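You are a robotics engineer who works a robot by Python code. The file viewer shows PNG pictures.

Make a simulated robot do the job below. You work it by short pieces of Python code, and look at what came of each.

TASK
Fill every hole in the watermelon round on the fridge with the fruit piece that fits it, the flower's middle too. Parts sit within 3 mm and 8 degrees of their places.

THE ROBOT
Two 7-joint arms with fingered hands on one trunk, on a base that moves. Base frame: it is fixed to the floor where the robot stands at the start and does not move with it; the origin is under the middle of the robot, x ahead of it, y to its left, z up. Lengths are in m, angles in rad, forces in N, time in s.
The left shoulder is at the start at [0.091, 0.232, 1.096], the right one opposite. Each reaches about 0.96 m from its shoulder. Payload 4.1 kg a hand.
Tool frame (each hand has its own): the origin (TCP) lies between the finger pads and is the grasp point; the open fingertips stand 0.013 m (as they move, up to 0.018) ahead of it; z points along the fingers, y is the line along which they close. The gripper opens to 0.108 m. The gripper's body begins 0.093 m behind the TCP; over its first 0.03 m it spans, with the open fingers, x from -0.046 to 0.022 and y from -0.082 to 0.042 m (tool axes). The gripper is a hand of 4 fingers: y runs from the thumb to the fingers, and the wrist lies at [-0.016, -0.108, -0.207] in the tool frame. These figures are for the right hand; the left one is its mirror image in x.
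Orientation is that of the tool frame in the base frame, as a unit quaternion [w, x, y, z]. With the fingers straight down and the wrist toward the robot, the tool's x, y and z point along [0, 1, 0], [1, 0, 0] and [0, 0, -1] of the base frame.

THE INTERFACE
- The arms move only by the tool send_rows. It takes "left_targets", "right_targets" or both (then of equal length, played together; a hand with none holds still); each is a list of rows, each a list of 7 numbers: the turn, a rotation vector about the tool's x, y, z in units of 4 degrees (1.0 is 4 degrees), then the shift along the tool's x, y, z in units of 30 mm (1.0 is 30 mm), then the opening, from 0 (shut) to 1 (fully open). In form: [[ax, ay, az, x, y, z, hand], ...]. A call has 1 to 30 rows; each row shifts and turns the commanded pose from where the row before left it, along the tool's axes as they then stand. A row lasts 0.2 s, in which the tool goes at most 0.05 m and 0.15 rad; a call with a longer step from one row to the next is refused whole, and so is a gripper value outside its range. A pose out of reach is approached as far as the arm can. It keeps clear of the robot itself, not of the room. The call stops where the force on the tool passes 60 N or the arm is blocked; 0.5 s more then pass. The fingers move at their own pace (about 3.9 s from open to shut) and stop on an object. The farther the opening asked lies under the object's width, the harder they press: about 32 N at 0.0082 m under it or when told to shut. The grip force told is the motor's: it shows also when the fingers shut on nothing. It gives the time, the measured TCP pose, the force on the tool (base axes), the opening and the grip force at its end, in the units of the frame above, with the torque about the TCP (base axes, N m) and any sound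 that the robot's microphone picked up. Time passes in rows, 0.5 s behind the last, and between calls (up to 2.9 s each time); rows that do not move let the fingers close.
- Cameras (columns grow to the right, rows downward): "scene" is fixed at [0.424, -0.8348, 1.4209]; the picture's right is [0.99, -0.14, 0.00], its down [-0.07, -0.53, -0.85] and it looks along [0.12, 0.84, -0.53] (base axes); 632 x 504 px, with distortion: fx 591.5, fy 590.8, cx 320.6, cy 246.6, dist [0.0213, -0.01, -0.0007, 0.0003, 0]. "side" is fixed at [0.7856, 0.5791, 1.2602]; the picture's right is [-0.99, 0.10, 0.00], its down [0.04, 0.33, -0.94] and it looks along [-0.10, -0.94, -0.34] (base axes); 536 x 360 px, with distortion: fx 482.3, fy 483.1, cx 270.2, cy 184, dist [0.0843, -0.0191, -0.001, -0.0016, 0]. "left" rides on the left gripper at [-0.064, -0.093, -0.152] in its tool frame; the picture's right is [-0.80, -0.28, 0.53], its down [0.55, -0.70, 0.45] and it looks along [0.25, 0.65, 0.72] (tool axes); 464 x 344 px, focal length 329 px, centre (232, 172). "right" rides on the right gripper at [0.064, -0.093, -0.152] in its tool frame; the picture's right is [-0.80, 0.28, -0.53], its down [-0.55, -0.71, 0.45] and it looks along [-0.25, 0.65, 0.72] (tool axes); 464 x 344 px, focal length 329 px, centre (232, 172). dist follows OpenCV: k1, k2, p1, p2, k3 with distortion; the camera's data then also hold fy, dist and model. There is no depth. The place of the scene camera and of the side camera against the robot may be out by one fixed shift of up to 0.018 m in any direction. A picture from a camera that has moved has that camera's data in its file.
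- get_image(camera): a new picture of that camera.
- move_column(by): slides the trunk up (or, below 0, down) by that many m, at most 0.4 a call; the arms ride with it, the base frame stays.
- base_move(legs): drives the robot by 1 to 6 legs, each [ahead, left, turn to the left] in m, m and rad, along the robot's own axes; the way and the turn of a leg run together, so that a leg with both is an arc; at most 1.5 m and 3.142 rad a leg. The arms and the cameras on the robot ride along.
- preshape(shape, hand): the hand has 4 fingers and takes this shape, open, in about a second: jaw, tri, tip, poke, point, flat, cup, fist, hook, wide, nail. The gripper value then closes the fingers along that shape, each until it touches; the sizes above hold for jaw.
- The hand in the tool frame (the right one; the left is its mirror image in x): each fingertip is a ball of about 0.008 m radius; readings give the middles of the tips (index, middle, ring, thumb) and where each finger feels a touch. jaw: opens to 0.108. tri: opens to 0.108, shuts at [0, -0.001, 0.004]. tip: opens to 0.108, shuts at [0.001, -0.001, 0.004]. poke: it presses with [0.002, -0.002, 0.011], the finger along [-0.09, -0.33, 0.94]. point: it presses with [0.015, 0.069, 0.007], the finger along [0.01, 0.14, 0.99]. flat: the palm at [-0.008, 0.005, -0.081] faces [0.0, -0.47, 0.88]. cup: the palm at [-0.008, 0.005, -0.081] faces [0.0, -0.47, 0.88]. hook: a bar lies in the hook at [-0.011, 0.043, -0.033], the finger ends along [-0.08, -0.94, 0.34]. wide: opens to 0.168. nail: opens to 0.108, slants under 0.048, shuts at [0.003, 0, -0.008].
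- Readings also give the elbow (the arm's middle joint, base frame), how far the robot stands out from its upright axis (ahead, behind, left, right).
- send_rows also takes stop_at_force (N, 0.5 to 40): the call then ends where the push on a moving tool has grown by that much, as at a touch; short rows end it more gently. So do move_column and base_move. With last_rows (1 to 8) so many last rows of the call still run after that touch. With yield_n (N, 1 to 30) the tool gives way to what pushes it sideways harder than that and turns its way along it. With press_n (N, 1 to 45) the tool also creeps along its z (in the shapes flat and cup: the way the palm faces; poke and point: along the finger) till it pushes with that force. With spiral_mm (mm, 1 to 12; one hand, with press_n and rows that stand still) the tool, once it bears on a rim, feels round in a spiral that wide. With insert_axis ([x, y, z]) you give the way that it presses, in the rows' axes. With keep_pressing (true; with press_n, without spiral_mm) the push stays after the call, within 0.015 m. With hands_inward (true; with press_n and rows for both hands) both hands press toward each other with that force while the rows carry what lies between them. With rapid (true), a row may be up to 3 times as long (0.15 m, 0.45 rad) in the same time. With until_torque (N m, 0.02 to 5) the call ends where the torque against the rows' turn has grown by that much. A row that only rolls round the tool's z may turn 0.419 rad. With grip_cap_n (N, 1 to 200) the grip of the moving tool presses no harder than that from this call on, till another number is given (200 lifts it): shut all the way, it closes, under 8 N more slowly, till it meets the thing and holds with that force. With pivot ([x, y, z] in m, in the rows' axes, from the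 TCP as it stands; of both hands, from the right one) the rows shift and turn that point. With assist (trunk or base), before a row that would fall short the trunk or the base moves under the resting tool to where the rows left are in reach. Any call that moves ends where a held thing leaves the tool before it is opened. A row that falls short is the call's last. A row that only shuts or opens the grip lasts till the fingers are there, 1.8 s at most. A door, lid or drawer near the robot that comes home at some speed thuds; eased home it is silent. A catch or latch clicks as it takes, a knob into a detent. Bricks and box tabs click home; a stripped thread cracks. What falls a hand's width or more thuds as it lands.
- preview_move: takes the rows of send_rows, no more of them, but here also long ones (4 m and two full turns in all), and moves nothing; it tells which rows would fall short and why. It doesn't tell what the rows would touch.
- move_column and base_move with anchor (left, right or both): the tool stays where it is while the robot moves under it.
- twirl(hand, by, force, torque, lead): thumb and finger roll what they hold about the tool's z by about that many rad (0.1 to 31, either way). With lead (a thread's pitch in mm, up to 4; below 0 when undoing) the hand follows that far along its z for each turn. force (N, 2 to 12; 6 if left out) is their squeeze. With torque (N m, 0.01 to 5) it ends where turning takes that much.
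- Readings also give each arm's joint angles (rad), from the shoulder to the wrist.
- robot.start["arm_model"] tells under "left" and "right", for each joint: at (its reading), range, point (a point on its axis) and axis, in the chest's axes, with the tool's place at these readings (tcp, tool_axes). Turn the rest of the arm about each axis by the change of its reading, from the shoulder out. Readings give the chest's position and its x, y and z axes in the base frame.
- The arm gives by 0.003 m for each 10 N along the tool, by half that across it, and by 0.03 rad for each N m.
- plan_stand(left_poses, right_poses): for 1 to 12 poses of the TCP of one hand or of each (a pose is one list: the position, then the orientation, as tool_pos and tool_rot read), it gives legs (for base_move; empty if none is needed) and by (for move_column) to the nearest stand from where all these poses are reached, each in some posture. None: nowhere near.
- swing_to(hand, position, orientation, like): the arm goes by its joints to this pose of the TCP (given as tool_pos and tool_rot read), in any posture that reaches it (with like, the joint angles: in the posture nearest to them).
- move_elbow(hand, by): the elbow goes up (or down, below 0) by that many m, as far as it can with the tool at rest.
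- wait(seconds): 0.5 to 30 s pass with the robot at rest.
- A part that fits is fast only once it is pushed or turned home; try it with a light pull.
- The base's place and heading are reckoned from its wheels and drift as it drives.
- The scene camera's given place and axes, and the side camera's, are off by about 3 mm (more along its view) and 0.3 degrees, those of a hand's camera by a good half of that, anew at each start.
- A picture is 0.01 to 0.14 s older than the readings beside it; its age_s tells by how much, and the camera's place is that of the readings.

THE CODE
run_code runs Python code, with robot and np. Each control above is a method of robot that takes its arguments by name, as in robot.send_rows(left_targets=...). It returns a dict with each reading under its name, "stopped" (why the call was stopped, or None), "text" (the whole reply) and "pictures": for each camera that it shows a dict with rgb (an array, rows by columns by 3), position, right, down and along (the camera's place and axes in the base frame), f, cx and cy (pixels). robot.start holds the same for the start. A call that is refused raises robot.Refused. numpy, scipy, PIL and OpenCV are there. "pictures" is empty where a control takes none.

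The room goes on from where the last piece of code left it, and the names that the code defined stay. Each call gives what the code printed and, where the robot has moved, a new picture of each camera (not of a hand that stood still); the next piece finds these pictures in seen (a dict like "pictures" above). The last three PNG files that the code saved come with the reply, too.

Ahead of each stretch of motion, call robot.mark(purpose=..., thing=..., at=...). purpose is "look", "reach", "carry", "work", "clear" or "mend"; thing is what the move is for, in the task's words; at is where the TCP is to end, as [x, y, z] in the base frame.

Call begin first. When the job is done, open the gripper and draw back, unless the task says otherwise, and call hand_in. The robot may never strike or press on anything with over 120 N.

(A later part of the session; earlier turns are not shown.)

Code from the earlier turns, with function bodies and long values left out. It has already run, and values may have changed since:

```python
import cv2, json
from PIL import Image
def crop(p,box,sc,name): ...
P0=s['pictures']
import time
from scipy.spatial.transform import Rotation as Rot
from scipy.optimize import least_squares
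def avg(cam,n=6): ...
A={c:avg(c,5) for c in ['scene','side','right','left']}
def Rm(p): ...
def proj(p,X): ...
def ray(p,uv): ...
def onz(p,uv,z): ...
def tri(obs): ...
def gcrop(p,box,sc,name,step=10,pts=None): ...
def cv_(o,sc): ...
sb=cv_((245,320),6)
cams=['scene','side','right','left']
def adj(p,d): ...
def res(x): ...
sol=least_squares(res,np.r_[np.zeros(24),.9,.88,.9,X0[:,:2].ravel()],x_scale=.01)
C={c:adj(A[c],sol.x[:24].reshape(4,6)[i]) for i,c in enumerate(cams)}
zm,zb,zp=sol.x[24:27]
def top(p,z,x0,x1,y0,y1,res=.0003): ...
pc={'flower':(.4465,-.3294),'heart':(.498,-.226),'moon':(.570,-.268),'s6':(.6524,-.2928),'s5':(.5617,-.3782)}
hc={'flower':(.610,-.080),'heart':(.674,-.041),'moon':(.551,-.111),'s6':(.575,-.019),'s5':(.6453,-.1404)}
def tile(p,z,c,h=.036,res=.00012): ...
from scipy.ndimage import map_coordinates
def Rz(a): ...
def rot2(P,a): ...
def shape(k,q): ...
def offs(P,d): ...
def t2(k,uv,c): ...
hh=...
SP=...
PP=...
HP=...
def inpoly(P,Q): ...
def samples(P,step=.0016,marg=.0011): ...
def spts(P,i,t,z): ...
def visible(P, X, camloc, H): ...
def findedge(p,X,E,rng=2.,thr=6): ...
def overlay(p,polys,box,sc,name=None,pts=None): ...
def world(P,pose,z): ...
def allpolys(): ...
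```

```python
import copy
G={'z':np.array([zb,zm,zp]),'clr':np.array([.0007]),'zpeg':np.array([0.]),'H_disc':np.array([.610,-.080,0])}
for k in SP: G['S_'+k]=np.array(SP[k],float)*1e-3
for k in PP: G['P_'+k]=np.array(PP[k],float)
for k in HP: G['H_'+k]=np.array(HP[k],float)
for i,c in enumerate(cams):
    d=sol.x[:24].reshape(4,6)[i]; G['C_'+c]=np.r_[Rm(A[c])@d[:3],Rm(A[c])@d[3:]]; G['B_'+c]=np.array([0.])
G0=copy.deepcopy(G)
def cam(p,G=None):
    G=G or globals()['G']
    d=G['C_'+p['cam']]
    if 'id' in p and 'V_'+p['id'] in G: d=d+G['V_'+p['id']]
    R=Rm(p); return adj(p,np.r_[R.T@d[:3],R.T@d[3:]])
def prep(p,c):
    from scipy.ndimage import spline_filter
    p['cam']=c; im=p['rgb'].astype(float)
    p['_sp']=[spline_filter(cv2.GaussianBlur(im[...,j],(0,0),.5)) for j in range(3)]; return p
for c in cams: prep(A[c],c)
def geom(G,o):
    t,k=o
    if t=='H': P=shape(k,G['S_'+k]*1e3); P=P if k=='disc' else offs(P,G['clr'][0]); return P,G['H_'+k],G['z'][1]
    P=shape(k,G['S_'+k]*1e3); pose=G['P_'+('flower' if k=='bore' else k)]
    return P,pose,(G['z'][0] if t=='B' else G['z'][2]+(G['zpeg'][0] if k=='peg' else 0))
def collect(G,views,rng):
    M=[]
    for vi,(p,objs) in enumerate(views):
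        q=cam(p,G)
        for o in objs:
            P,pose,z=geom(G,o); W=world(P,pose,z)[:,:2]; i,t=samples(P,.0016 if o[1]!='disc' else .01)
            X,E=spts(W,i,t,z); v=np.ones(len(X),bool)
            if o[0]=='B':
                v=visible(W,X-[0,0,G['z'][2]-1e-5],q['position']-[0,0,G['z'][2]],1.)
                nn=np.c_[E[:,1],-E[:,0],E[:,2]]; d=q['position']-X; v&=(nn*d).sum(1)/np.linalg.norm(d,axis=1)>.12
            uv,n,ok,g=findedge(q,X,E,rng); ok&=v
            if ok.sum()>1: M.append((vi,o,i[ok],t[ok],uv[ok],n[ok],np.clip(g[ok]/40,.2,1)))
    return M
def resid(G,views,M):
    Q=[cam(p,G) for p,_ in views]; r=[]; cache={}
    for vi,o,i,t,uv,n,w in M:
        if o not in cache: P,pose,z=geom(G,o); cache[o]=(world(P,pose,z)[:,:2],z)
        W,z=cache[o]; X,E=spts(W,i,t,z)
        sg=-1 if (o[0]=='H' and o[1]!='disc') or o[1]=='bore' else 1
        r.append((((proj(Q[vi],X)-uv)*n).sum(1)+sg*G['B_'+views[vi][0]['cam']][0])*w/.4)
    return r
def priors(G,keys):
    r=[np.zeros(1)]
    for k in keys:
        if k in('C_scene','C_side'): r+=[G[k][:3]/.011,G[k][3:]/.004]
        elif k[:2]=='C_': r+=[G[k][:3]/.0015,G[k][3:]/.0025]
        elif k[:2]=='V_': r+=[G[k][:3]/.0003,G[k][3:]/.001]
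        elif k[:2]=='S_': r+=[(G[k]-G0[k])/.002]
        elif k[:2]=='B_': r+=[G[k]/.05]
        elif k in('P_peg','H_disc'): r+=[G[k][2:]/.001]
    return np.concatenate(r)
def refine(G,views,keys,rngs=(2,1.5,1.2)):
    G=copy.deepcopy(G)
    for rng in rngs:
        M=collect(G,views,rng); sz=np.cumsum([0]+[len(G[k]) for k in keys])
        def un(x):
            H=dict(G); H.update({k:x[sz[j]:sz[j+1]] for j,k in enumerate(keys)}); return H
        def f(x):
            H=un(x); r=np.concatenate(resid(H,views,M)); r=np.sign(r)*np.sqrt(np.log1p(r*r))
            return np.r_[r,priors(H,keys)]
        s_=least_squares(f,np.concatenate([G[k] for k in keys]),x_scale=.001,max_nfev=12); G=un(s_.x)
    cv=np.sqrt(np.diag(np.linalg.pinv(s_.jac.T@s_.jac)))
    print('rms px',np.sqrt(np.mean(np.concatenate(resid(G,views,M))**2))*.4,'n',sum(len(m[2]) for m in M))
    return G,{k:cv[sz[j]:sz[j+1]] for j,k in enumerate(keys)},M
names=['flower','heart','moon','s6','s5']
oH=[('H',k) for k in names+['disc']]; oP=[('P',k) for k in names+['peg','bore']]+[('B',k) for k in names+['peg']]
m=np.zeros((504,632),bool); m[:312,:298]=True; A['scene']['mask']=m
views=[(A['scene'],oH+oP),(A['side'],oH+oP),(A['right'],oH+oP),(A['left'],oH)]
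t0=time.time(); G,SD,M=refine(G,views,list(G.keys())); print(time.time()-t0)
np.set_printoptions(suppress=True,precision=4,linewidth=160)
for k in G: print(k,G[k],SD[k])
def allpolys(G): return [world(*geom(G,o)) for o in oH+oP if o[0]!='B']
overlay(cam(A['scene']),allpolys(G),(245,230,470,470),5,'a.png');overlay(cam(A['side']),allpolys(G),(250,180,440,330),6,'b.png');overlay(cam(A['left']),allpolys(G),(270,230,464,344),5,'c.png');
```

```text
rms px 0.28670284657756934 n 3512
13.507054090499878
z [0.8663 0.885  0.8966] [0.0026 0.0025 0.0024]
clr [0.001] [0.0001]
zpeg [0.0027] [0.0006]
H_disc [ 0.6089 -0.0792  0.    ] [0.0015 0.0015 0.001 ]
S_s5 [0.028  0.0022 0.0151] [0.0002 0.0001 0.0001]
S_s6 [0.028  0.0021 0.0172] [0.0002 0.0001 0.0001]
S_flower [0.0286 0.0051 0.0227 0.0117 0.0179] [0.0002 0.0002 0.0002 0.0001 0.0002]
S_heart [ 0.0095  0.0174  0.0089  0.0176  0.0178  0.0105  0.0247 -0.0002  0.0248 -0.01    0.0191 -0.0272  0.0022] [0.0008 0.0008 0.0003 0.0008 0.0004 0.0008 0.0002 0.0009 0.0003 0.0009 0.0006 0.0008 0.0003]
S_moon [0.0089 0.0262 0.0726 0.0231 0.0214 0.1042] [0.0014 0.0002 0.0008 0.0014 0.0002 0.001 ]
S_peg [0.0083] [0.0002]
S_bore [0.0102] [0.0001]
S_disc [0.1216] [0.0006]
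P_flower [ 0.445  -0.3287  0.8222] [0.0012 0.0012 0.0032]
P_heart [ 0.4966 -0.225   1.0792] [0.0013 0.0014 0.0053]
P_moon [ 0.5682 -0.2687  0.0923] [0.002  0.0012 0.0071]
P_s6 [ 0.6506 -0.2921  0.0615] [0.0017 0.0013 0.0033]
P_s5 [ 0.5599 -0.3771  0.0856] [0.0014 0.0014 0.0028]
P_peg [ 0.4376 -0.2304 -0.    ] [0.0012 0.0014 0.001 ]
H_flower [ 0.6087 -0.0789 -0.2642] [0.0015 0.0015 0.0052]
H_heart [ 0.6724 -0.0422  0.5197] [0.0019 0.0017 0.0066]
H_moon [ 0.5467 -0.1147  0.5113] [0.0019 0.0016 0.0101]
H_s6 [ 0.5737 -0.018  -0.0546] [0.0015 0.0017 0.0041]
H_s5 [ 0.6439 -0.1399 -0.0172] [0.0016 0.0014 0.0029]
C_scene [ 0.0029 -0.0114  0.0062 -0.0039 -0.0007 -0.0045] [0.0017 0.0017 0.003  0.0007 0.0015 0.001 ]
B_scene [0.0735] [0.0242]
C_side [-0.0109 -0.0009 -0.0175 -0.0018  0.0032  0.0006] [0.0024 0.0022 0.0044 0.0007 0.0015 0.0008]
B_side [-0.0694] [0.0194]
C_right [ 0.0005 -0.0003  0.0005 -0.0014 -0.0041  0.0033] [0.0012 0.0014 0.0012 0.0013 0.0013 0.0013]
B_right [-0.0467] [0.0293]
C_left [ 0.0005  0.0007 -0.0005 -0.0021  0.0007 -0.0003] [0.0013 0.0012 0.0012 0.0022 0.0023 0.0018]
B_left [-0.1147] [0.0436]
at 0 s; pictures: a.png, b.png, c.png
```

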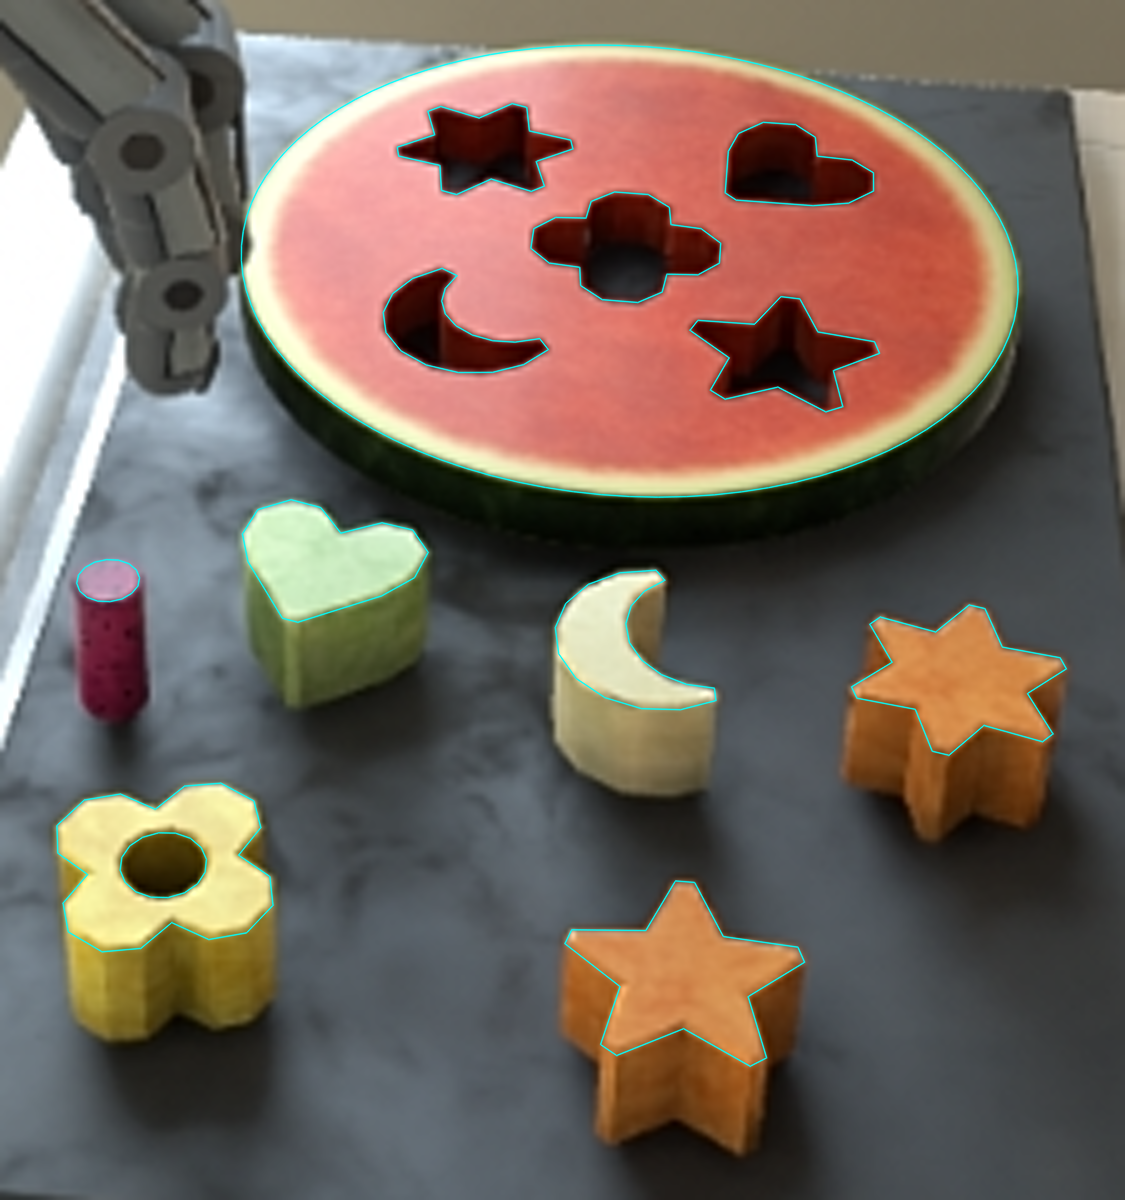

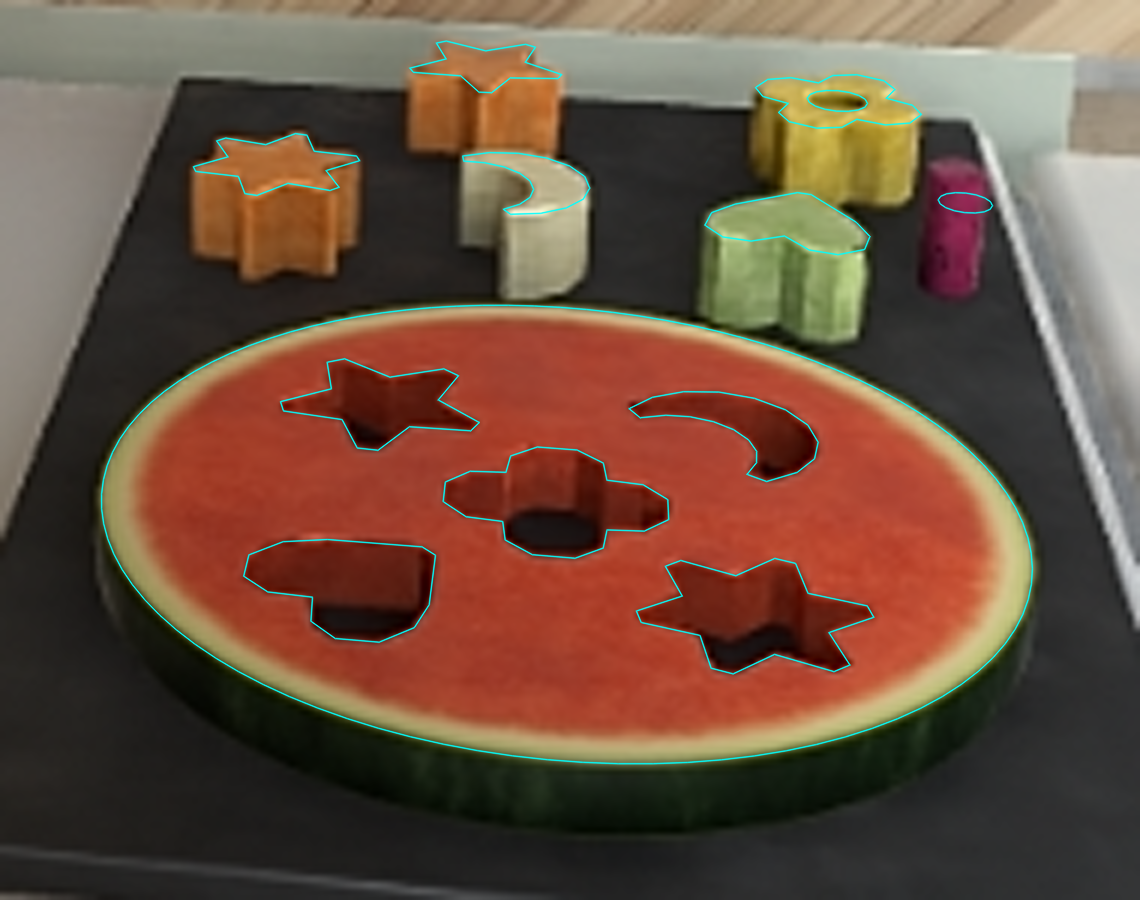

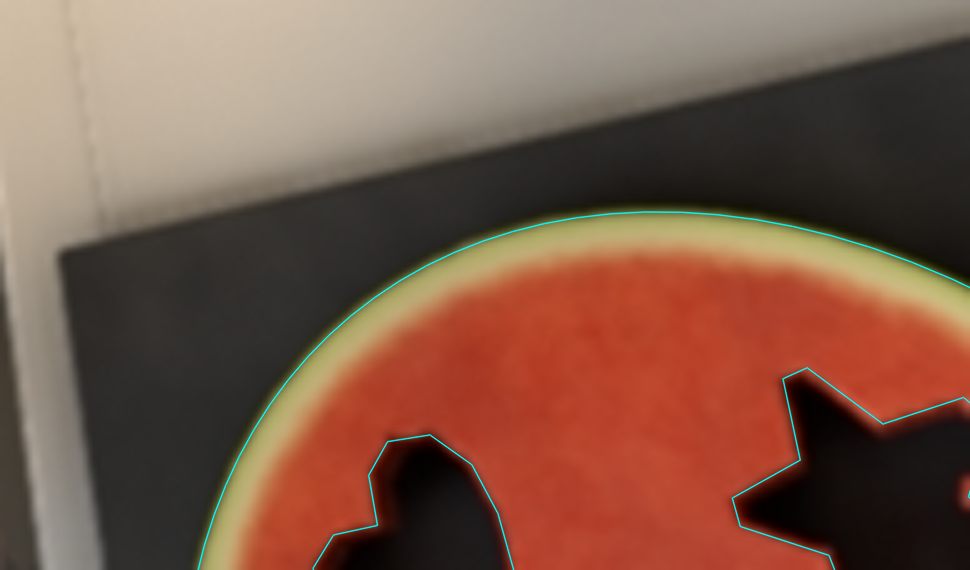

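```python
s2=cv_((250,180),6)
X,e=tri([(cam(A['scene']),sb(131,156)),(cam(A['side']),s2(958,168))]); print(X,e)
G['P_peg'][:2]=X[:2]; G['zpeg'][0]=X[2]-G['z'][2]
G,SD,M=refine(G,views,list(G.keys()),(1.5,1.2))
for k in ['z','zpeg','P_peg','S_peg','S_bore','clr','C_right']: print(k,G[k])
def q2R(q): return Rot.from_quat([q[1],q[2],q[3],q[0]]).as_matrix()
def R2q(R): q=Rot.from_matrix(R).as_quat(); return [q[3],q[0],q[1],q[2]]
RD=np.array([[0,1,0],[1,0,0],[0,0,-1.]])
def Rpsi(deg): return Rz(np.radians(deg))@RD
def pose(r,h='right'): return np.array(r[h+'_tool_pos']),q2R(r[h+'_tool_rot'])
def mkrows(p,R,seq):
    rows=[]
    for p2,R2,g in seq:
        rows.append([float(v) for v in np.r_[Rot.from_matrix(R.T@R2).as_rotvec()/np.radians(4),R.T@(np.array(p2)-p)/.03,g]]); p,R=np.array(p2),R2
    return rows
last=robot.start
p,R=pose(last)
for nm,xy,psis in [('heartP',G['P_heart'][:2],[-28,62]),('heartH',G['H_heart'][:2],[-60,30]),('s5',G['P_s5'][:2],[5]),('s6H',G['H_s6'][:2],[27]),('fl',G['P_flower'][:2],[2]),('peg',G['P_peg'][:2],[0])]:
    for ps in psis:
        r=robot.preview_move(right_targets=mkrows(p,R,[([xy[0],xy[1],.95],Rpsi(ps),1),([xy[0],xy[1],.893],Rpsi(ps),1)]))
        print(nm,ps,r['text'])
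print(r.keys())
```

```text
[ 0.4375 -0.2393  0.9073] [array([-0.3, -0.1]), array([-0.2,  0.1])]
rms px 0.28670196207324455 n 3527
z [0.8662 0.8849 0.8965]
zpeg [0.0108]
P_peg [ 0.4374 -0.2396 -0.    ]
S_peg [0.0083]
S_bore [0.0102]
clr [0.001]
C_right [ 0.0005 -0.0003  0.0005 -0.0016 -0.0041  0.0032]
heartP -28 every row is in reach
right fingertips at the last pose, as now bent (base frame): [[0.553, -0.245, 0.889], [0.545, -0.262, 0.889], [0.537, -0.278, 0.893], [0.438, -0.202, 0.891]]
heartP 62 right hand would fall short: row 1, 2 (row 1: joint 7 at its end (1 is at the shoulder); short by 0.105 m and 0.419 rad; another posture of the arm reaches the last pose; with assist the robot looks for a place from which the rows are in reach)
right fingertips at the last pose, as now bent (base frame): [[0.516, -0.166, 0.889], [0.533, -0.174, 0.889], [0.549, -0.182, 0.893], [0.473, -0.281, 0.891]]
heartH -60 right hand would fall short: row 1, 2 (row 1: the arm would meet the other arm; short by 0.086 m and 0.175 rad; another posture of the arm reaches the last pose; with assist the robot looks for a place from which the rows are in reach)
right fingertips at the last pose, as now bent (base frame): [[0.709, -0.089, 0.889], [0.693, -0.1, 0.889], [0.677, -0.109, 0.893], [0.634, 0.008, 0.891]]
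heartH 30 every row is in reach
right fingertips at the last pose, as now bent (base frame): [[0.719, -0.003, 0.889], [0.729, -0.019, 0.889], [0.738, -0.034, 0.893], [0.621, -0.078, 0.891]]
s5 5 every row is in reach
right fingertips at the last pose, as now bent (base frame): [[0.618, -0.362, 0.889], [0.621, -0.381, 0.889], [0.623, -0.399, 0.893], [0.498, -0.388, 0.891]]
s6H 27 every row is in reach
right fingertips at the last pose, as now bent (base frame): [[0.622, 0.019, 0.888], [0.632, 0.002, 0.889], [0.64, -0.014, 0.893], [0.521, -0.051, 0.891]]
fl 2 every row is in reach
right fingertips at the last pose, as now bent (base frame): [[0.504, -0.317, 0.889], [0.506, -0.336, 0.889], [0.506, -0.354, 0.893], [0.383, -0.337, 0.891]]
peg 0 every row is in reach
right fingertips at the last pose, as now bent (base frame): [[0.497, -0.23, 0.889], [0.498, -0.249, 0.889], [0.498, -0.267, 0.893], [0.375, -0.246, 0.891]]
dict_keys(['stopped', 'text', 'every row is in reach', 'right fingertips at the last pose, as now bent (base frame)', 'pictures'])
at 0 s; pictures: scene, side
```

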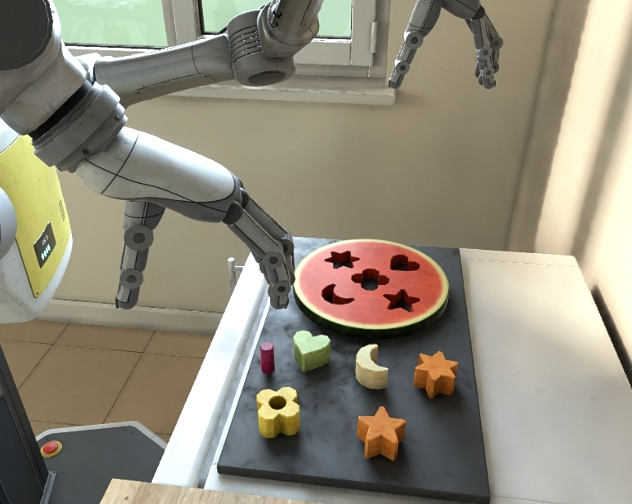

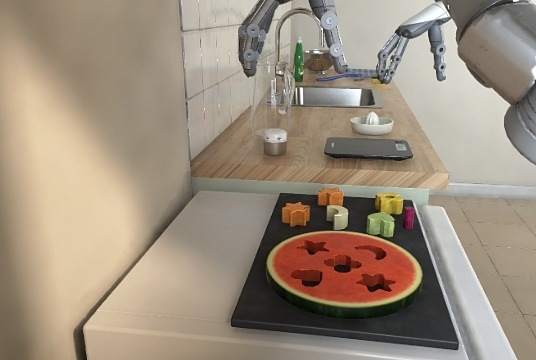

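```python
print(onz(cam(A['scene']),[(60,320),(150,328),(210,333)],0))
print(onz(cam(A['scene']),[(575,256),(632,385)],.855))
print(tri([(cam(A['scene']),(112,479)),(cam(A['side']),(448,173))]))
pl,Rl=pose(last,'left')
park=np.array([.42,.30,1.17]); Rpark=Rpsi(10)
L=mkrows(pl,Rl,[(park,Rpark,1)]*4)
def pv(a,pa,b,pb):
    r=robot.preview_move(left_targets=L,right_targets=mkrows(p,R,[([a[0],a[1],.95],Rpsi(pa),1),([a[0],a[1],.893],Rpsi(pa),1),([b[0],b[1],.95],Rpsi(pb),1),([b[0],b[1],.893],Rpsi(pb),1)]))
    return r['text'].split('\n')[0]
for k,pa,pb in [('heart',-28,-60),('heart',-118,-150),('heart',-73,-105),('s5',5,-1),('s6',-26.5,-33),('s6',33.5,27),('flower',2,30),('flower',2,-60),('flower',-88,-60),('moon',5,29)]:
    print(k,pa,pb,pv(G['P_'+k],pa,G['H_'+k],pb))
for ps in (-90,-60,-45,30): print('peg',ps,pv(G['P_peg'],ps,G['H_flower'],ps))
```

```text
[[-0.3046  1.0238  0.    ]
 [ 0.0335  0.9326  0.    ]
 [ 0.2534  0.8753  0.    ]]
[[ 0.9912 -0.0167  0.855 ]
 [ 0.912  -0.3194  0.855 ]]
(array([ 0.2741, -0.4222,  0.9113]), [array([0.6, 0.3]), array([ 0.3, -0.1])])
heart -28 -60 every row is in reach
heart -118 -150 right hand would fall short: row 1, 2, 3, 4 (row 1: joint 1, 2 at its end (1 is at the shoulder); short by 0.081 m and 0.576 rad; another posture of the arm reaches the last pose; with assist the robot looks for a place from which the rows are in reach)
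heart -73 -105 right hand would fall short: row 1, 2, 3, 4 (row 1: joint 1, 2 at its end (1 is at the shoulder); short by 0.046 m and 0.192 rad; another posture of the arm reaches the last pose; with assist the robot looks for a place from which the rows are in reach)
s5 5 -1 every row is in reach
s6 -26.5 -33 every row is in reach
s6 33.5 27 right hand would fall short: row 1, 2, 3 (row 1: joint 7 at its end (1 is at the shoulder); short by 0.074 m and 0.14 rad; another posture of the arm reaches the last pose; with assist the robot looks for a place from which the rows are in reach)
flower 2 30 every row is in reach
flower 2 -60 every row is in reach
flower -88 -60 right hand would fall short: row 3, 4 (row 3: joint 1, 2 at its end (1 is at the shoulder); short by 0.288 m and 0.454 rad; another posture of the arm reaches the last pose; with assist the robot looks for a place from which the rows are in reach)
moon 5 29 every row is in reach
peg -90 right hand would fall short: row 1, 2, 3, 4 (row 1: joint 1, 2 at its end (1 is at the shoulder); short by 0.035 m and 0.209 rad; another posture of the arm reaches the last pose; with assist the robot looks for a place from which the rows are in reach)
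peg -60 right hand would fall short: row 1, 2, 3, 4 (row 1: joint 1, 2 at its end (1 is at the shoulder); short by 0.007 m and 0.035 rad; another posture of the arm reaches the last pose; with assist the robot looks for a place from which the rows are in reach)
peg -45 right hand would fall short: row 2, 3, 4 (row 2: joint 1, 2 at its end (1 is at the shoulder); short by 0.017 m and 0.0 rad; another posture of the arm reaches the last pose; with assist the robot looks for a place from which the rows are in reach)
peg 30 every row is in reach
at 0 s; pictures: scene, side
```

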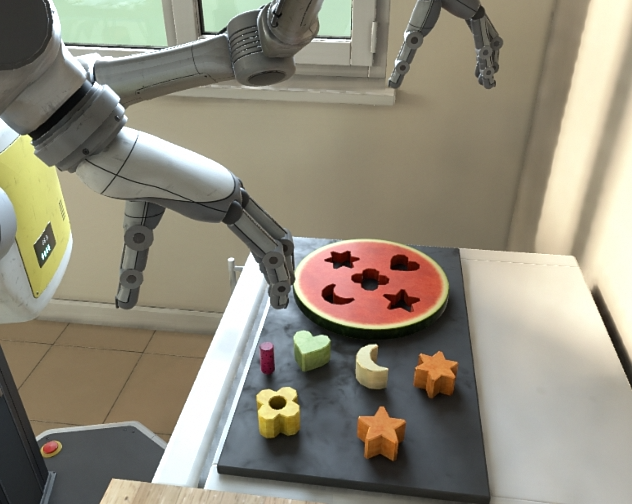

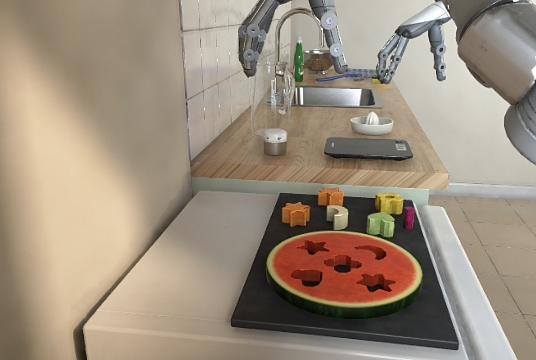

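```python
robot.mark(purpose='reach',thing='five-pointed star piece',at=[.56,-.377,.893])
last=robot.preshape(shape='tri',hand='right'); print(last['text'])
```

```text
t: 0.9
left_tool_pos: [0.6925, -0.0741, 1.1934]
left_tool_rot: [-0.001, 0.706, 0.708, 0.0]
left_force: [0.9, 0.0, 0.7]
left_moment: [0.03, 0.01, -0.02]
left_grip_width: 0.1076
left_grip_force: 0.1
left_shape: jaw
left_fingertips: [[-0.0094, 0.0612, 0.004], [0.0098, 0.0607, 0.004], [0.0284, 0.0609, 0.0], [0.0073, -0.0608, 0.0015]]
left_joint angles: [1.758, 0.286, -0.684, 1.295, 0.895, -1.96, 1.08]
left_elbow: [0.4616, 0.1788, 1.1793]
right_tool_pos: [0.3862, -0.4092, 1.1299]
right_tool_rot: [-0.001, 0.707, 0.707, 0.001]
right_force: [-0.2, 1.0, 0.0]
right_moment: [0.0, -0.01, 0.03]
right_grip_width: 0.1052
right_grip_force: 0.1
right_shape: tri
right_fingertips: [[0.0099, 0.0605, 0.0047], [-0.0099, 0.0613, 0.0044], [-0.0266, -0.0074, -0.0582], [-0.0065, -0.0609, 0.0024]]
right_joint angles: [0.049, 1.681, 0.805, 2.007, -1.408, 1.716, -2.611]
right_elbow: [0.095, -0.6166, 1.1398]
trunk travel left (down, up): [-0.578, 0.362]
robot x, y, heading: [0.0005, 0.0005, 0.004]
stands out: [0.774, 0.289, 0.305, 0.691]
chest position: [0.0033, -0.0029, 1.0714]
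chest axes: [[1.0, 0.0, -0.0034], [0.0, 1.0, 0.0023], [0.0034, -0.0023, 1.0]]
at 1 s; pictures: scene, side
```

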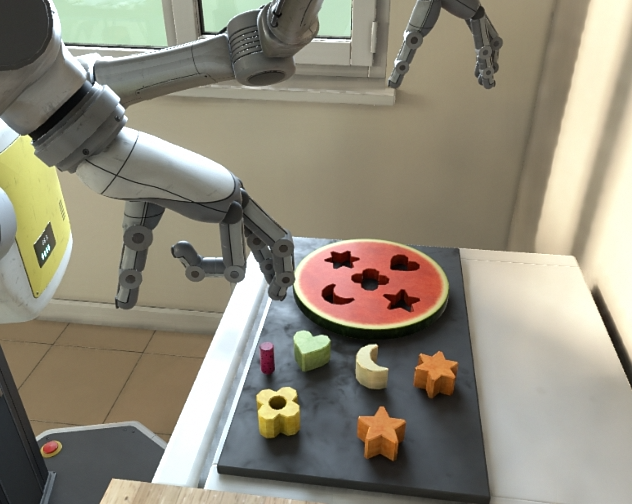

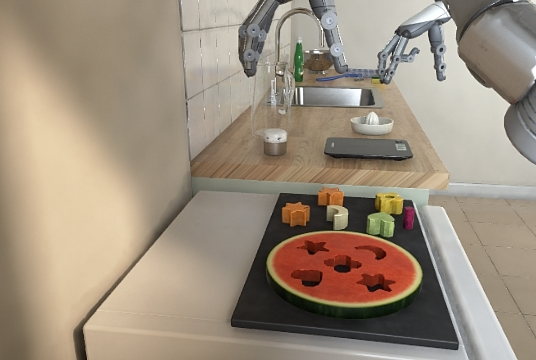

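```python
from scipy.spatial.transform import Slerp
def ease(n): t=np.arange(1,n+1)/n; return .6*(3*t*t-2*t**3)+.4*t
def line(p,R,p2,R2,g,n):
    S=Slerp([0,1],Rot.from_matrix([R,R2])); return [(p+(np.array(p2)-p)*u,S(u).as_matrix(),g) for u in ease(n)]
def show(r,h='right'):
    p,R=pose(r,h); print('t',r['t'],'stopped',r['stopped'],'pos',p,'psi',round(np.degrees(np.arctan2(R[1,1],R[0,1])),2),'z',R[:,2])
    print('\n'.join(l for l in r['text'].split('\n') if not l.startswith(('left_','t:','right_tool','trunk','robot x','stands','chest','right_shape','right_elbow'))))
p,R=pose(last); pl,Rl=pose(last,'left')
tgt=np.r_[G['P_flower'][:2]+[.002,0],.965]
RR=mkrows(p,R,line(p,R,tgt,Rpsi(2.1),.6,14)); LL=mkrows(pl,Rl,line(pl,Rl,[.46,.29,1.18],Rpsi(-25),1,14))
t=robot.preview_move(left_targets=LL,right_targets=RR)['text']; print(t)
if t.startswith('every row'):
    robot.mark(purpose='reach',thing='flower piece',at=list(tgt))
    last=robot.send_rows(left_targets=LL,right_targets=RR); show(last); print(tgt,pose(last,'left')[0])
    CMD=(tgt,Rpsi(2.1))
```

```text
every row is in reach
left fingertips at the last pose, as now bent (base frame): [[0.511, 0.259, 1.175], [0.519, 0.276, 1.175], [0.527, 0.292, 1.179], [0.407, 0.325, 1.177]]
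right fingertips at the last pose, as now bent (base frame): [[0.506, -0.315, 0.961], [0.508, -0.335, 0.961], [0.44, -0.355, 1.023], [0.385, -0.337, 0.963]]
t 4.8 stopped None pos [ 0.4453 -0.3281  0.9668] psi 2.11 z [ 0.0001 -0.0028 -1.    ]
right_force: [0.4, 0.7, 0.2]
right_moment: [-0.01, -0.02, -0.03]
right_grip_width: 0.0644
right_grip_force: 0.1
right_fingertips: [[0.009, 0.0405, 0.0046], [-0.0103, 0.0405, 0.0039], [-0.027, -0.0074, -0.0596], [-0.0041, -0.04, 0.0038]]
right_joint angles: [-0.133, 2.056, 0.295, 2.248, -1.593, 0.906, -2.269]
left joints allow a turn about the tool's z of: [1.92, -2.793]
right joints allow a turn about the tool's z of: [5.585, -0.349]
[ 0.447  -0.3287  0.965 ] [0.459  0.2928 1.1805]
at 5 s; pictures: scene, right, left, side
```

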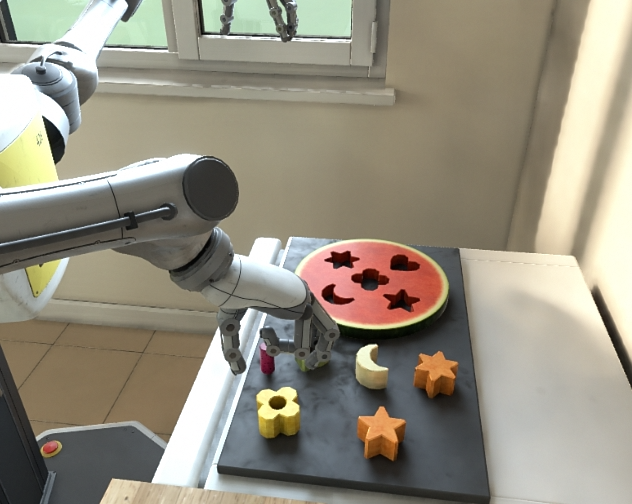

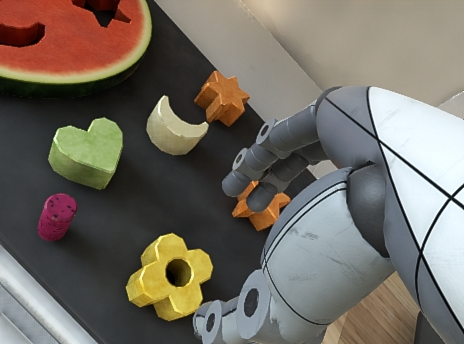

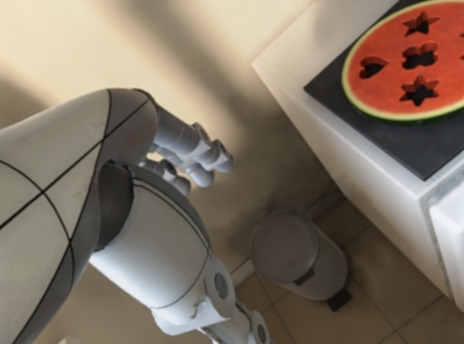

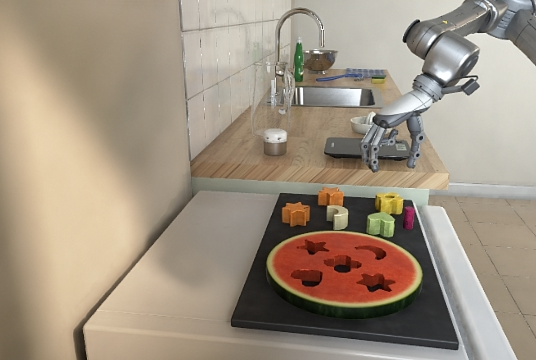

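```python
print(last['pictures']['right']['position'],seen['right']['position'])
r=robot.get_image(camera='right'); print(r['text'],r['pictures']['right']['position'])
nid=[0]
def grab(c,n=3):
    p=prep(avg(c,n),c)
    if c in('right','left'):
        nid[0]+=1; p['id']=str(nid[0]); G['V_'+p['id']]=np.zeros(6)
    return p
# nominal camera mount from the start readings
p_,R_=pose(last); q=last['pictures']['right']; print(R_.T@(q['position']-p_),Rm(q)@R_)
p_,R_=pose(robot.start); q=P0['right']; print(R_.T@(q['position']-p_),Rm(q)@R_)
v1=grab('right'); l1=grab('left')
for c in('right','left'): A[c]['id']=c; G['V_'+c]=np.zeros(6)
overlay(cam(v1),allpolys(G),(0,0,300,344),4,'a.png');overlay(cam(l1),allpolys(G),(320,0,464,140),6,'b.png');
```

```text
Traceback (most recent call last):
  File "code13", line 2, in <module>
    print(last['pictures']['right']['position'],seen['right']['position'])
          ~~~~~~~~~~~~~~~~^^^^^^^^^
KeyError: 'right'
at 5 s; pictures: none, as the robot has not moved
```

```python
print(seen['right']['position'])
r=robot.get_image(camera='right'); print(r['text'],r['pictures']['right']['position'])
nid=[0]
def grab(c,n=3):
    p=prep(avg(c,n),c)
    if c in('right','left'):
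        nid[0]+=1; p['id']=str(nid[0]); G['V_'+p['id']]=np.zeros(6)
    return p
p_,R_=pose(last); q=seen['right']; print(R_.T@(q['position']-p_),Rm(q)@R_)
p_,R_=pose(robot.start); q=P0['right']; print(R_.T@(q['position']-p_),Rm(q)@R_)
v1=grab('right'); l1=grab('left')
for c in('right','left'): A[c]['id']=c; G['V_'+c]=np.zeros(6)
overlay(cam(v1),allpolys(G),(0,0,300,344),4,'a.png');overlay(cam(l1),allpolys(G),(320,0,464,140),6,'b.png');
```

```text
[ 0.3513 -0.2667  1.1199]
taken [ 0.3513 -0.2667  1.1199]
[ 0.0644 -0.0917 -0.1533] [[-0.799   0.2834 -0.5304]
 [-0.5483 -0.706   0.4485]
 [-0.2473  0.6492  0.7194]]
[ 0.0654 -0.0928 -0.1523] [[-0.7963  0.2842 -0.534 ]
 [-0.5507 -0.7056  0.4458]
 [-0.2499  0.6491  0.7185]]
at 5 s; pictures: a.png, b.png
```

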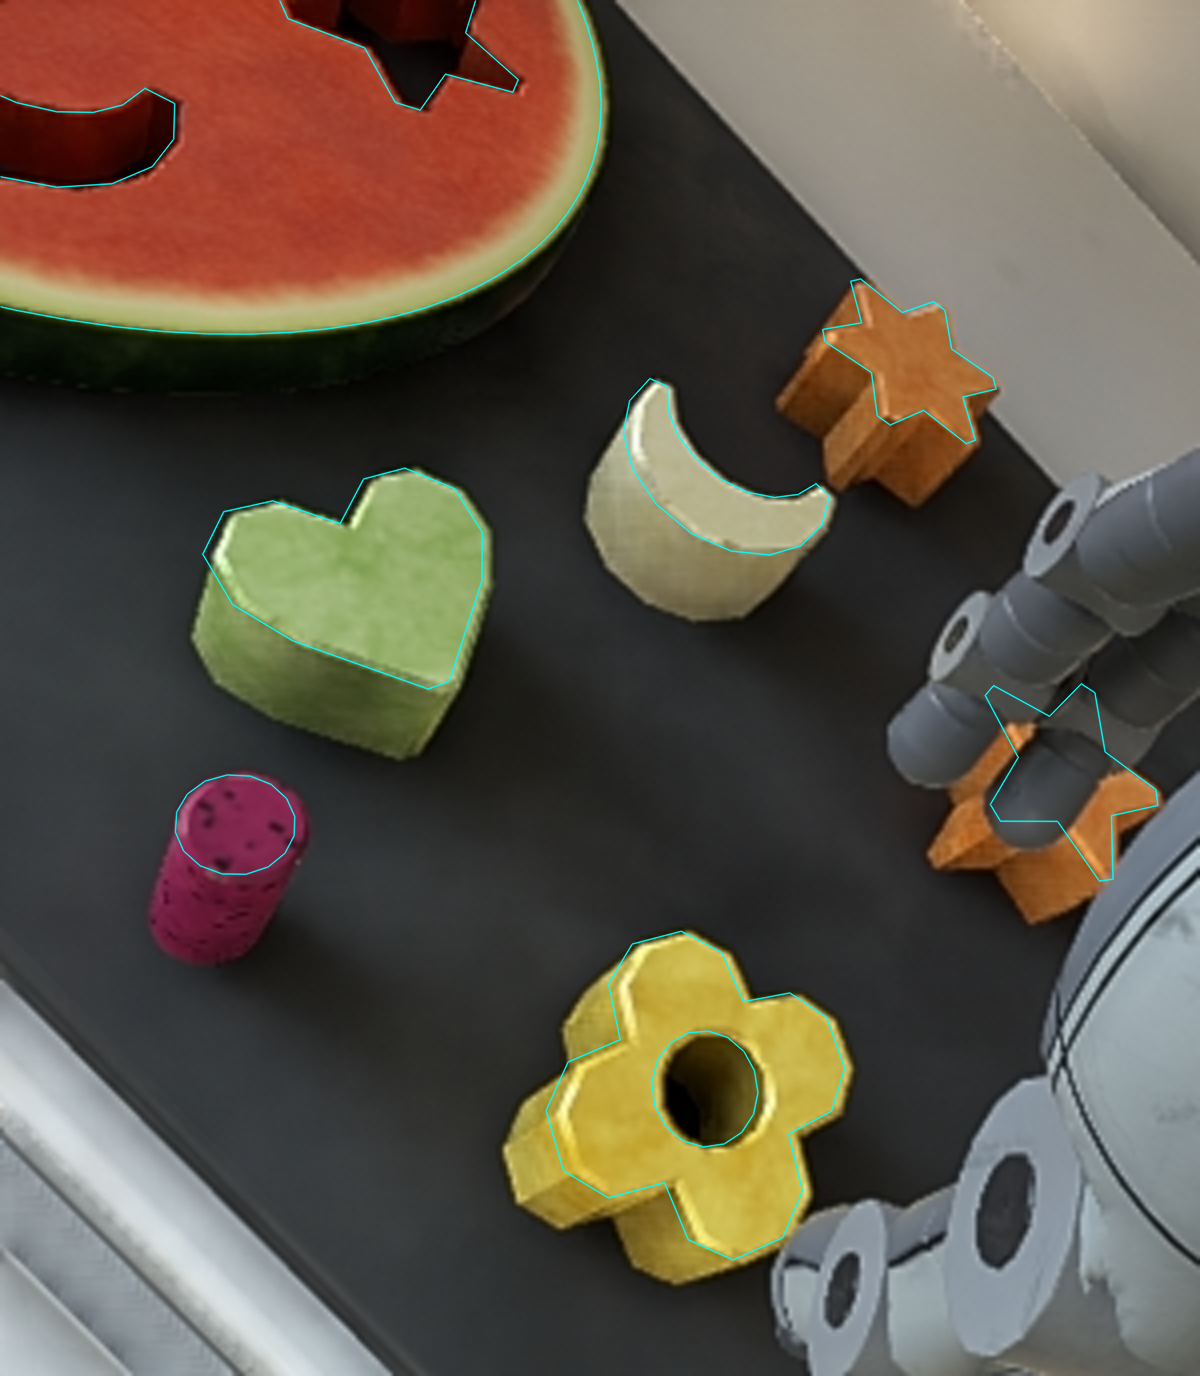

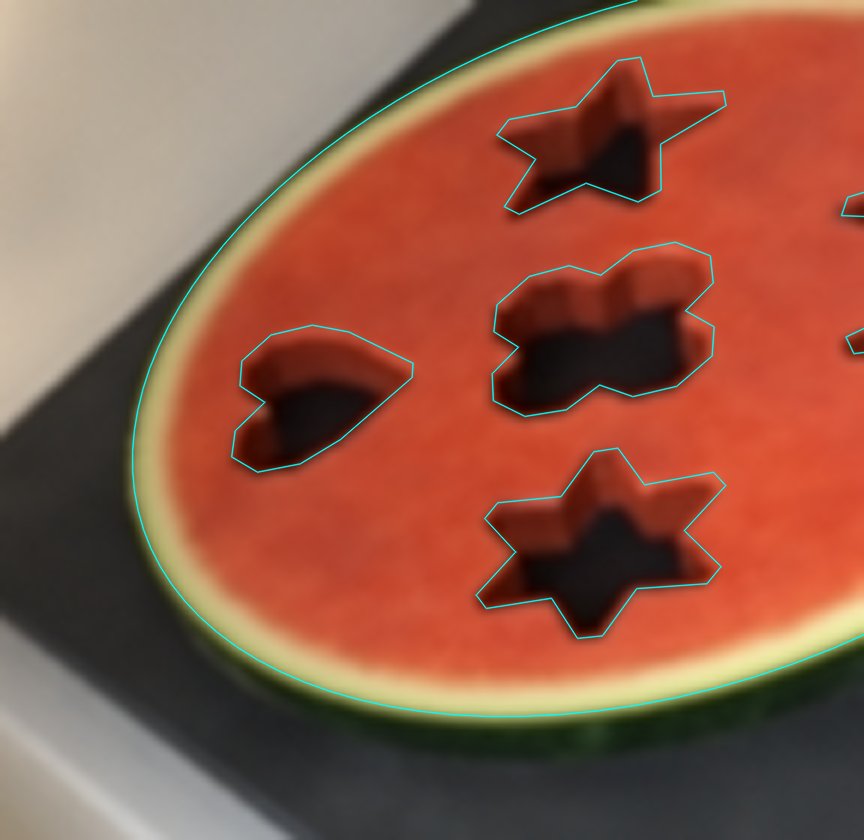

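```python
def handmask(p,dil=4):
    hsv=cv2.cvtColor(p['rgb'],cv2.COLOR_RGB2HSV)
    m=np.zeros(p['rgb'].shape[:2],np.uint8)
    cv2.fillPoly(m,[np.array([(464,110),(370,80),(320,85),(262,112),(225,150),(215,195),(245,212),(262,215),(262,262),(235,280),(235,295),(190,300),(185,344),(464,344)])],1)
    return m>0
v1['mask']=handmask(v1)
def priors(G,keys):
    r=[np.zeros(1)]
    for k in keys:
        if k in('C_scene','C_side'): r+=[G[k][:3]/.011,G[k][3:]/.004]
        elif k[:2]=='C_': r+=[G[k][:3]/.0013,G[k][3:]/.0025]
        elif k[:2]=='V_': r+=[G[k][:3]/.0004,G[k][3:]/.0012]
        elif k[:2]=='S_': r+=[(G[k]-G0[k])/.002]
        elif k[:2]=='B_': r+=[G[k]/.05]
        elif k in('P_peg','H_disc'): r+=[G[k][2:]/.001]
    return np.concatenate(r)
views+= [(v1,[o for o in oH+oP if o[1]!='s5']),(l1,oH)]
G,SD,M=refine(G,views,list(G.keys()),(3,2,1.5))
for k in G: print(k,G[k],SD[k])
overlay(cam(v1),allpolys(G),(0,0,300,344),4,'a.png');
```

```text
rms px 0.31650720511120944 n 4691
z [0.8671 0.8857 0.8971] [0.0012 0.0011 0.0011]
clr [0.0008] [0.0001]
zpeg [0.0107] [0.0002]
H_disc [ 0.6092 -0.0811  0.    ] [0.001  0.0009 0.001 ]
S_s5 [0.028  0.0022 0.0151] [0.0001 0.0001 0.0001]
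S_s6 [0.028  0.0021 0.0172] [0.0001 0.0001 0.0001]
S_flower [0.0285 0.005  0.0227 0.0116 0.018 ] [0.0001 0.0001 0.0001 0.0001 0.0001]
S_heart [ 0.0096  0.0175  0.0089  0.0176  0.0178  0.0105  0.0245  0.0003  0.0248 -0.0104  0.019  -0.0275  0.002 ] [0.0008 0.0008 0.0002 0.0008 0.0003 0.0008 0.0001 0.0008 0.0001 0.0008 0.0003 0.0008 0.0002]
S_moon [0.0089 0.0262 0.0728 0.0231 0.0212 0.1037] [0.0014 0.0001 0.0006 0.0014 0.0002 0.0008]
S_peg [0.009] [0.0001]
S_bore [0.0101] [0.0001]
S_disc [0.1209] [0.0002]
P_flower [ 0.4462 -0.3291  0.822 ] [0.001  0.0011 0.0022]
P_heart [ 0.4975 -0.2261  1.0835] [0.001  0.0012 0.0033]
P_moon [ 0.5686 -0.2696  0.0937] [0.0017 0.001  0.0055]
P_s6 [ 0.6506 -0.2928  0.0607] [0.001  0.001  0.0027]
P_s5 [ 0.5605 -0.3774  0.0853] [0.001  0.0011 0.0026]
P_peg [ 0.4382 -0.2399 -0.    ] [0.001 0.001 0.001]
H_flower [ 0.609  -0.0809 -0.2632] [0.001  0.0009 0.0042]
H_heart [ 0.6725 -0.0443  0.5206] [0.0012 0.001  0.0053]
H_moon [ 0.5473 -0.1165  0.5238] [0.0016 0.0012 0.0083]
H_s6 [ 0.5742 -0.0202 -0.0535] [0.001  0.0009 0.0031]
H_s5 [ 0.644  -0.1415 -0.016 ] [0.001  0.001  0.0026]
C_scene [ 0.0038 -0.0106  0.0096 -0.0038 -0.0006 -0.0043] [0.0015 0.0012 0.0016 0.0006 0.0012 0.0008]
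B_scene [0.1146] [0.0213]
C_side [-0.0109 -0.0014 -0.0114 -0.0019  0.0035  0.0008] [0.0014 0.0012 0.0014 0.0006 0.0013 0.0007]
B_side [-0.0461] [0.0178]
C_right [-0.0009 -0.001   0.0023 -0.0012 -0.0007  0.0023] [0.001  0.0011 0.001  0.0012 0.0012 0.0012]
B_right [0.0093] [0.0272]
C_left [ 0.0006  0.0001 -0.0026  0.0008  0.0012 -0.0013] [0.001  0.001  0.001  0.0014 0.0016 0.0014]
B_left [-0.3465] [0.0279]
V_1 [-0.0006 -0.0002 -0.0002 -0.0001  0.0011  0.    ] [0.0003 0.0003 0.0003 0.0009 0.0009 0.0009]
V_2 [-0.0001 -0.0001 -0.0001  0.0011 -0.0002  0.0003] [0.0004 0.0004 0.0004 0.001  0.001  0.001 ]
V_right [ 0.0005  0.0001  0.0004 -0.0002 -0.0012  0.0005] [0.0003 0.0003 0.0003 0.0009 0.0009 0.0009]
V_left [ 0.0001  0.0001 -0.0001 -0.0009  0.0005 -0.0006] [0.0004 0.0004 0.0004 0.0011 0.0011 0.0011]
at 5 s; pictures: a.png
```

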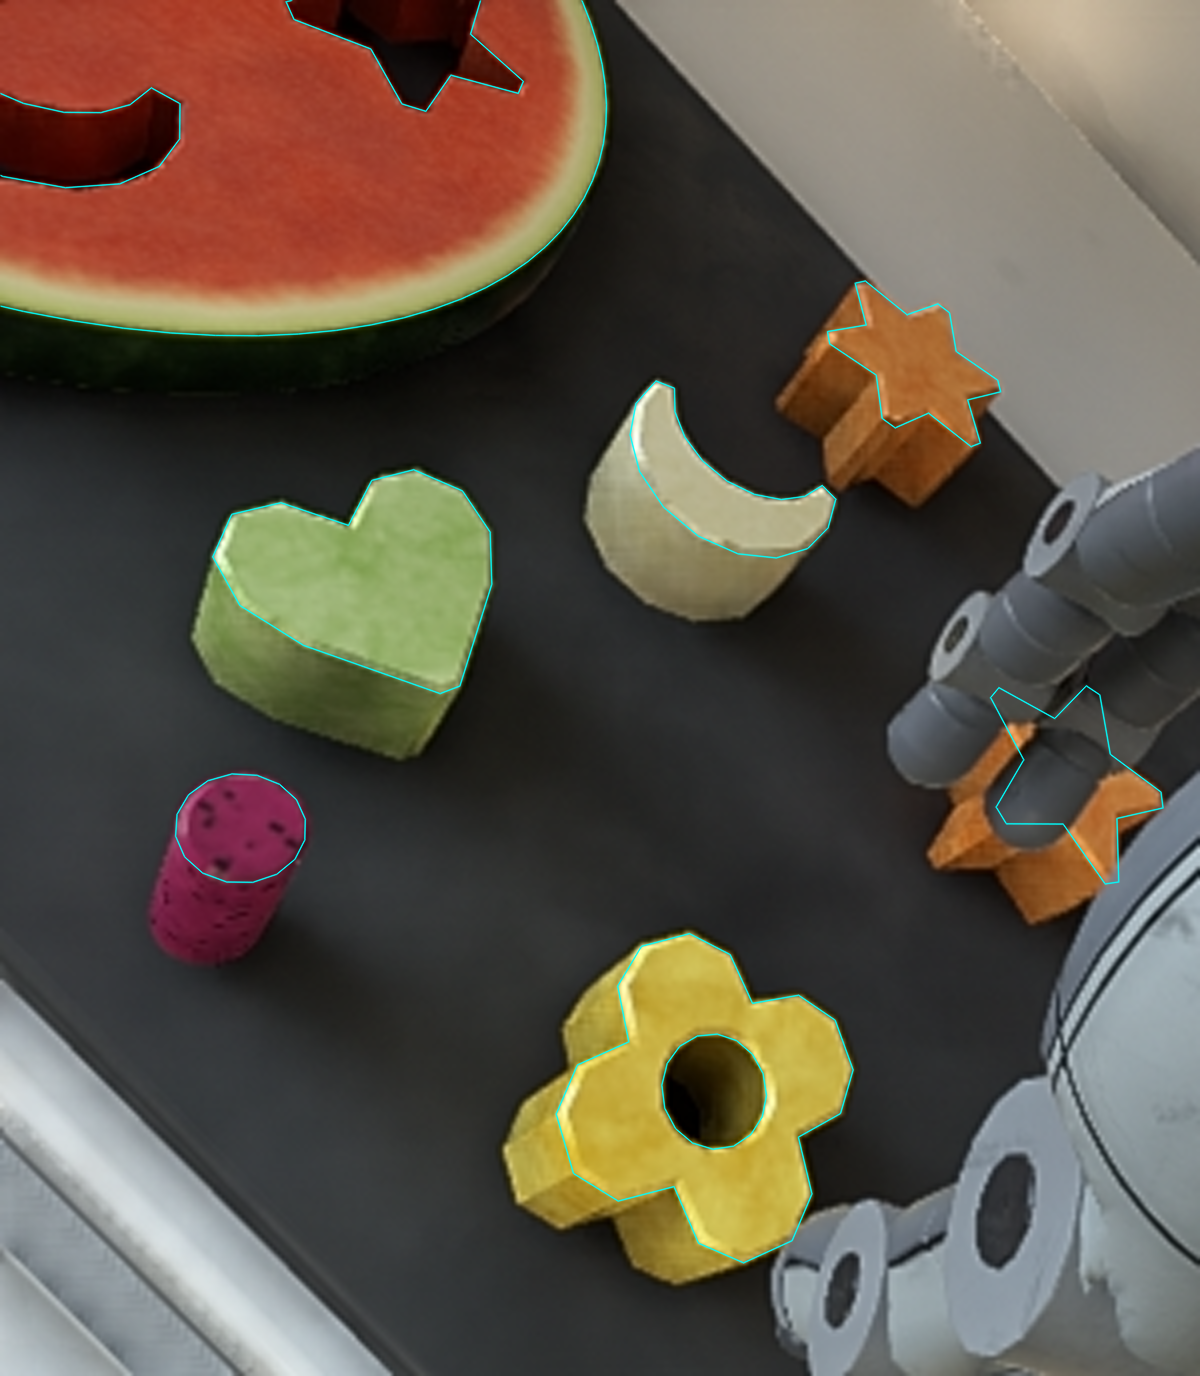

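```python
p_,R_=pose(robot.start,'left'); q=P0['left']; print(R_.T@(q['position']-p_),Rm(q)@R_)
def go(seq,**kw):
    global last,CMD
    rows=mkrows(CMD[0],CMD[1],seq)
    t=robot.preview_move(right_targets=rows)['text']
    if not t.startswith('every row'): print(t); raise Exception('not in reach')
    last=robot.send_rows(right_targets=rows,**kw); CMD=(np.array(seq[-1][0]),seq[-1][1])
    show(last); p,R=pose(last); print('meas-cmd mm',(p-CMD[0])*1e3,'deg',np.degrees(Rot.from_matrix(R@CMD[1].T).as_rotvec()))
    return last
Rg=Rpsi(np.degrees(G['P_flower'][2])-45-2.2)
pg=np.r_[G['P_flower'][:2],.8955]-Rg@[-.0019,-.0017,0]
robot.mark(purpose='reach',thing='flower piece',at=list(pg))
go(line(*CMD,pg,Rg,.6,7))
```

```text
[-0.0634 -0.0926 -0.1518] [[-0.797  -0.2854  0.5323]
 [ 0.5515 -0.7033  0.4486]
 [ 0.2463  0.6511  0.7179]]
t 6.6 stopped None pos [ 0.446  -0.3257  0.8975] psi 0.16 z [-0.0042 -0.0042 -1.    ]
right_force: [0.4, -0.5, 0.2]
right_moment: [0.01, -0.01, -0.03]
right_grip_width: 0.0644
right_grip_force: 0.0
right_fingertips: [[0.009, 0.0405, 0.0046], [-0.0103, 0.0405, 0.0039], [-0.027, -0.0074, -0.0596], [-0.0041, -0.04, 0.0038]]
right_joint angles: [-0.429, 2.238, 0.344, 2.295, -1.864, 0.682, -1.927]
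right joints allow a turn about the tool's z of: [1.745, -0.175]
meas-cmd mm [-1.9242  1.5275  2.    ] deg [-0.2429  0.2433  0.2641]
at 7 s; pictures: scene, right, side
```

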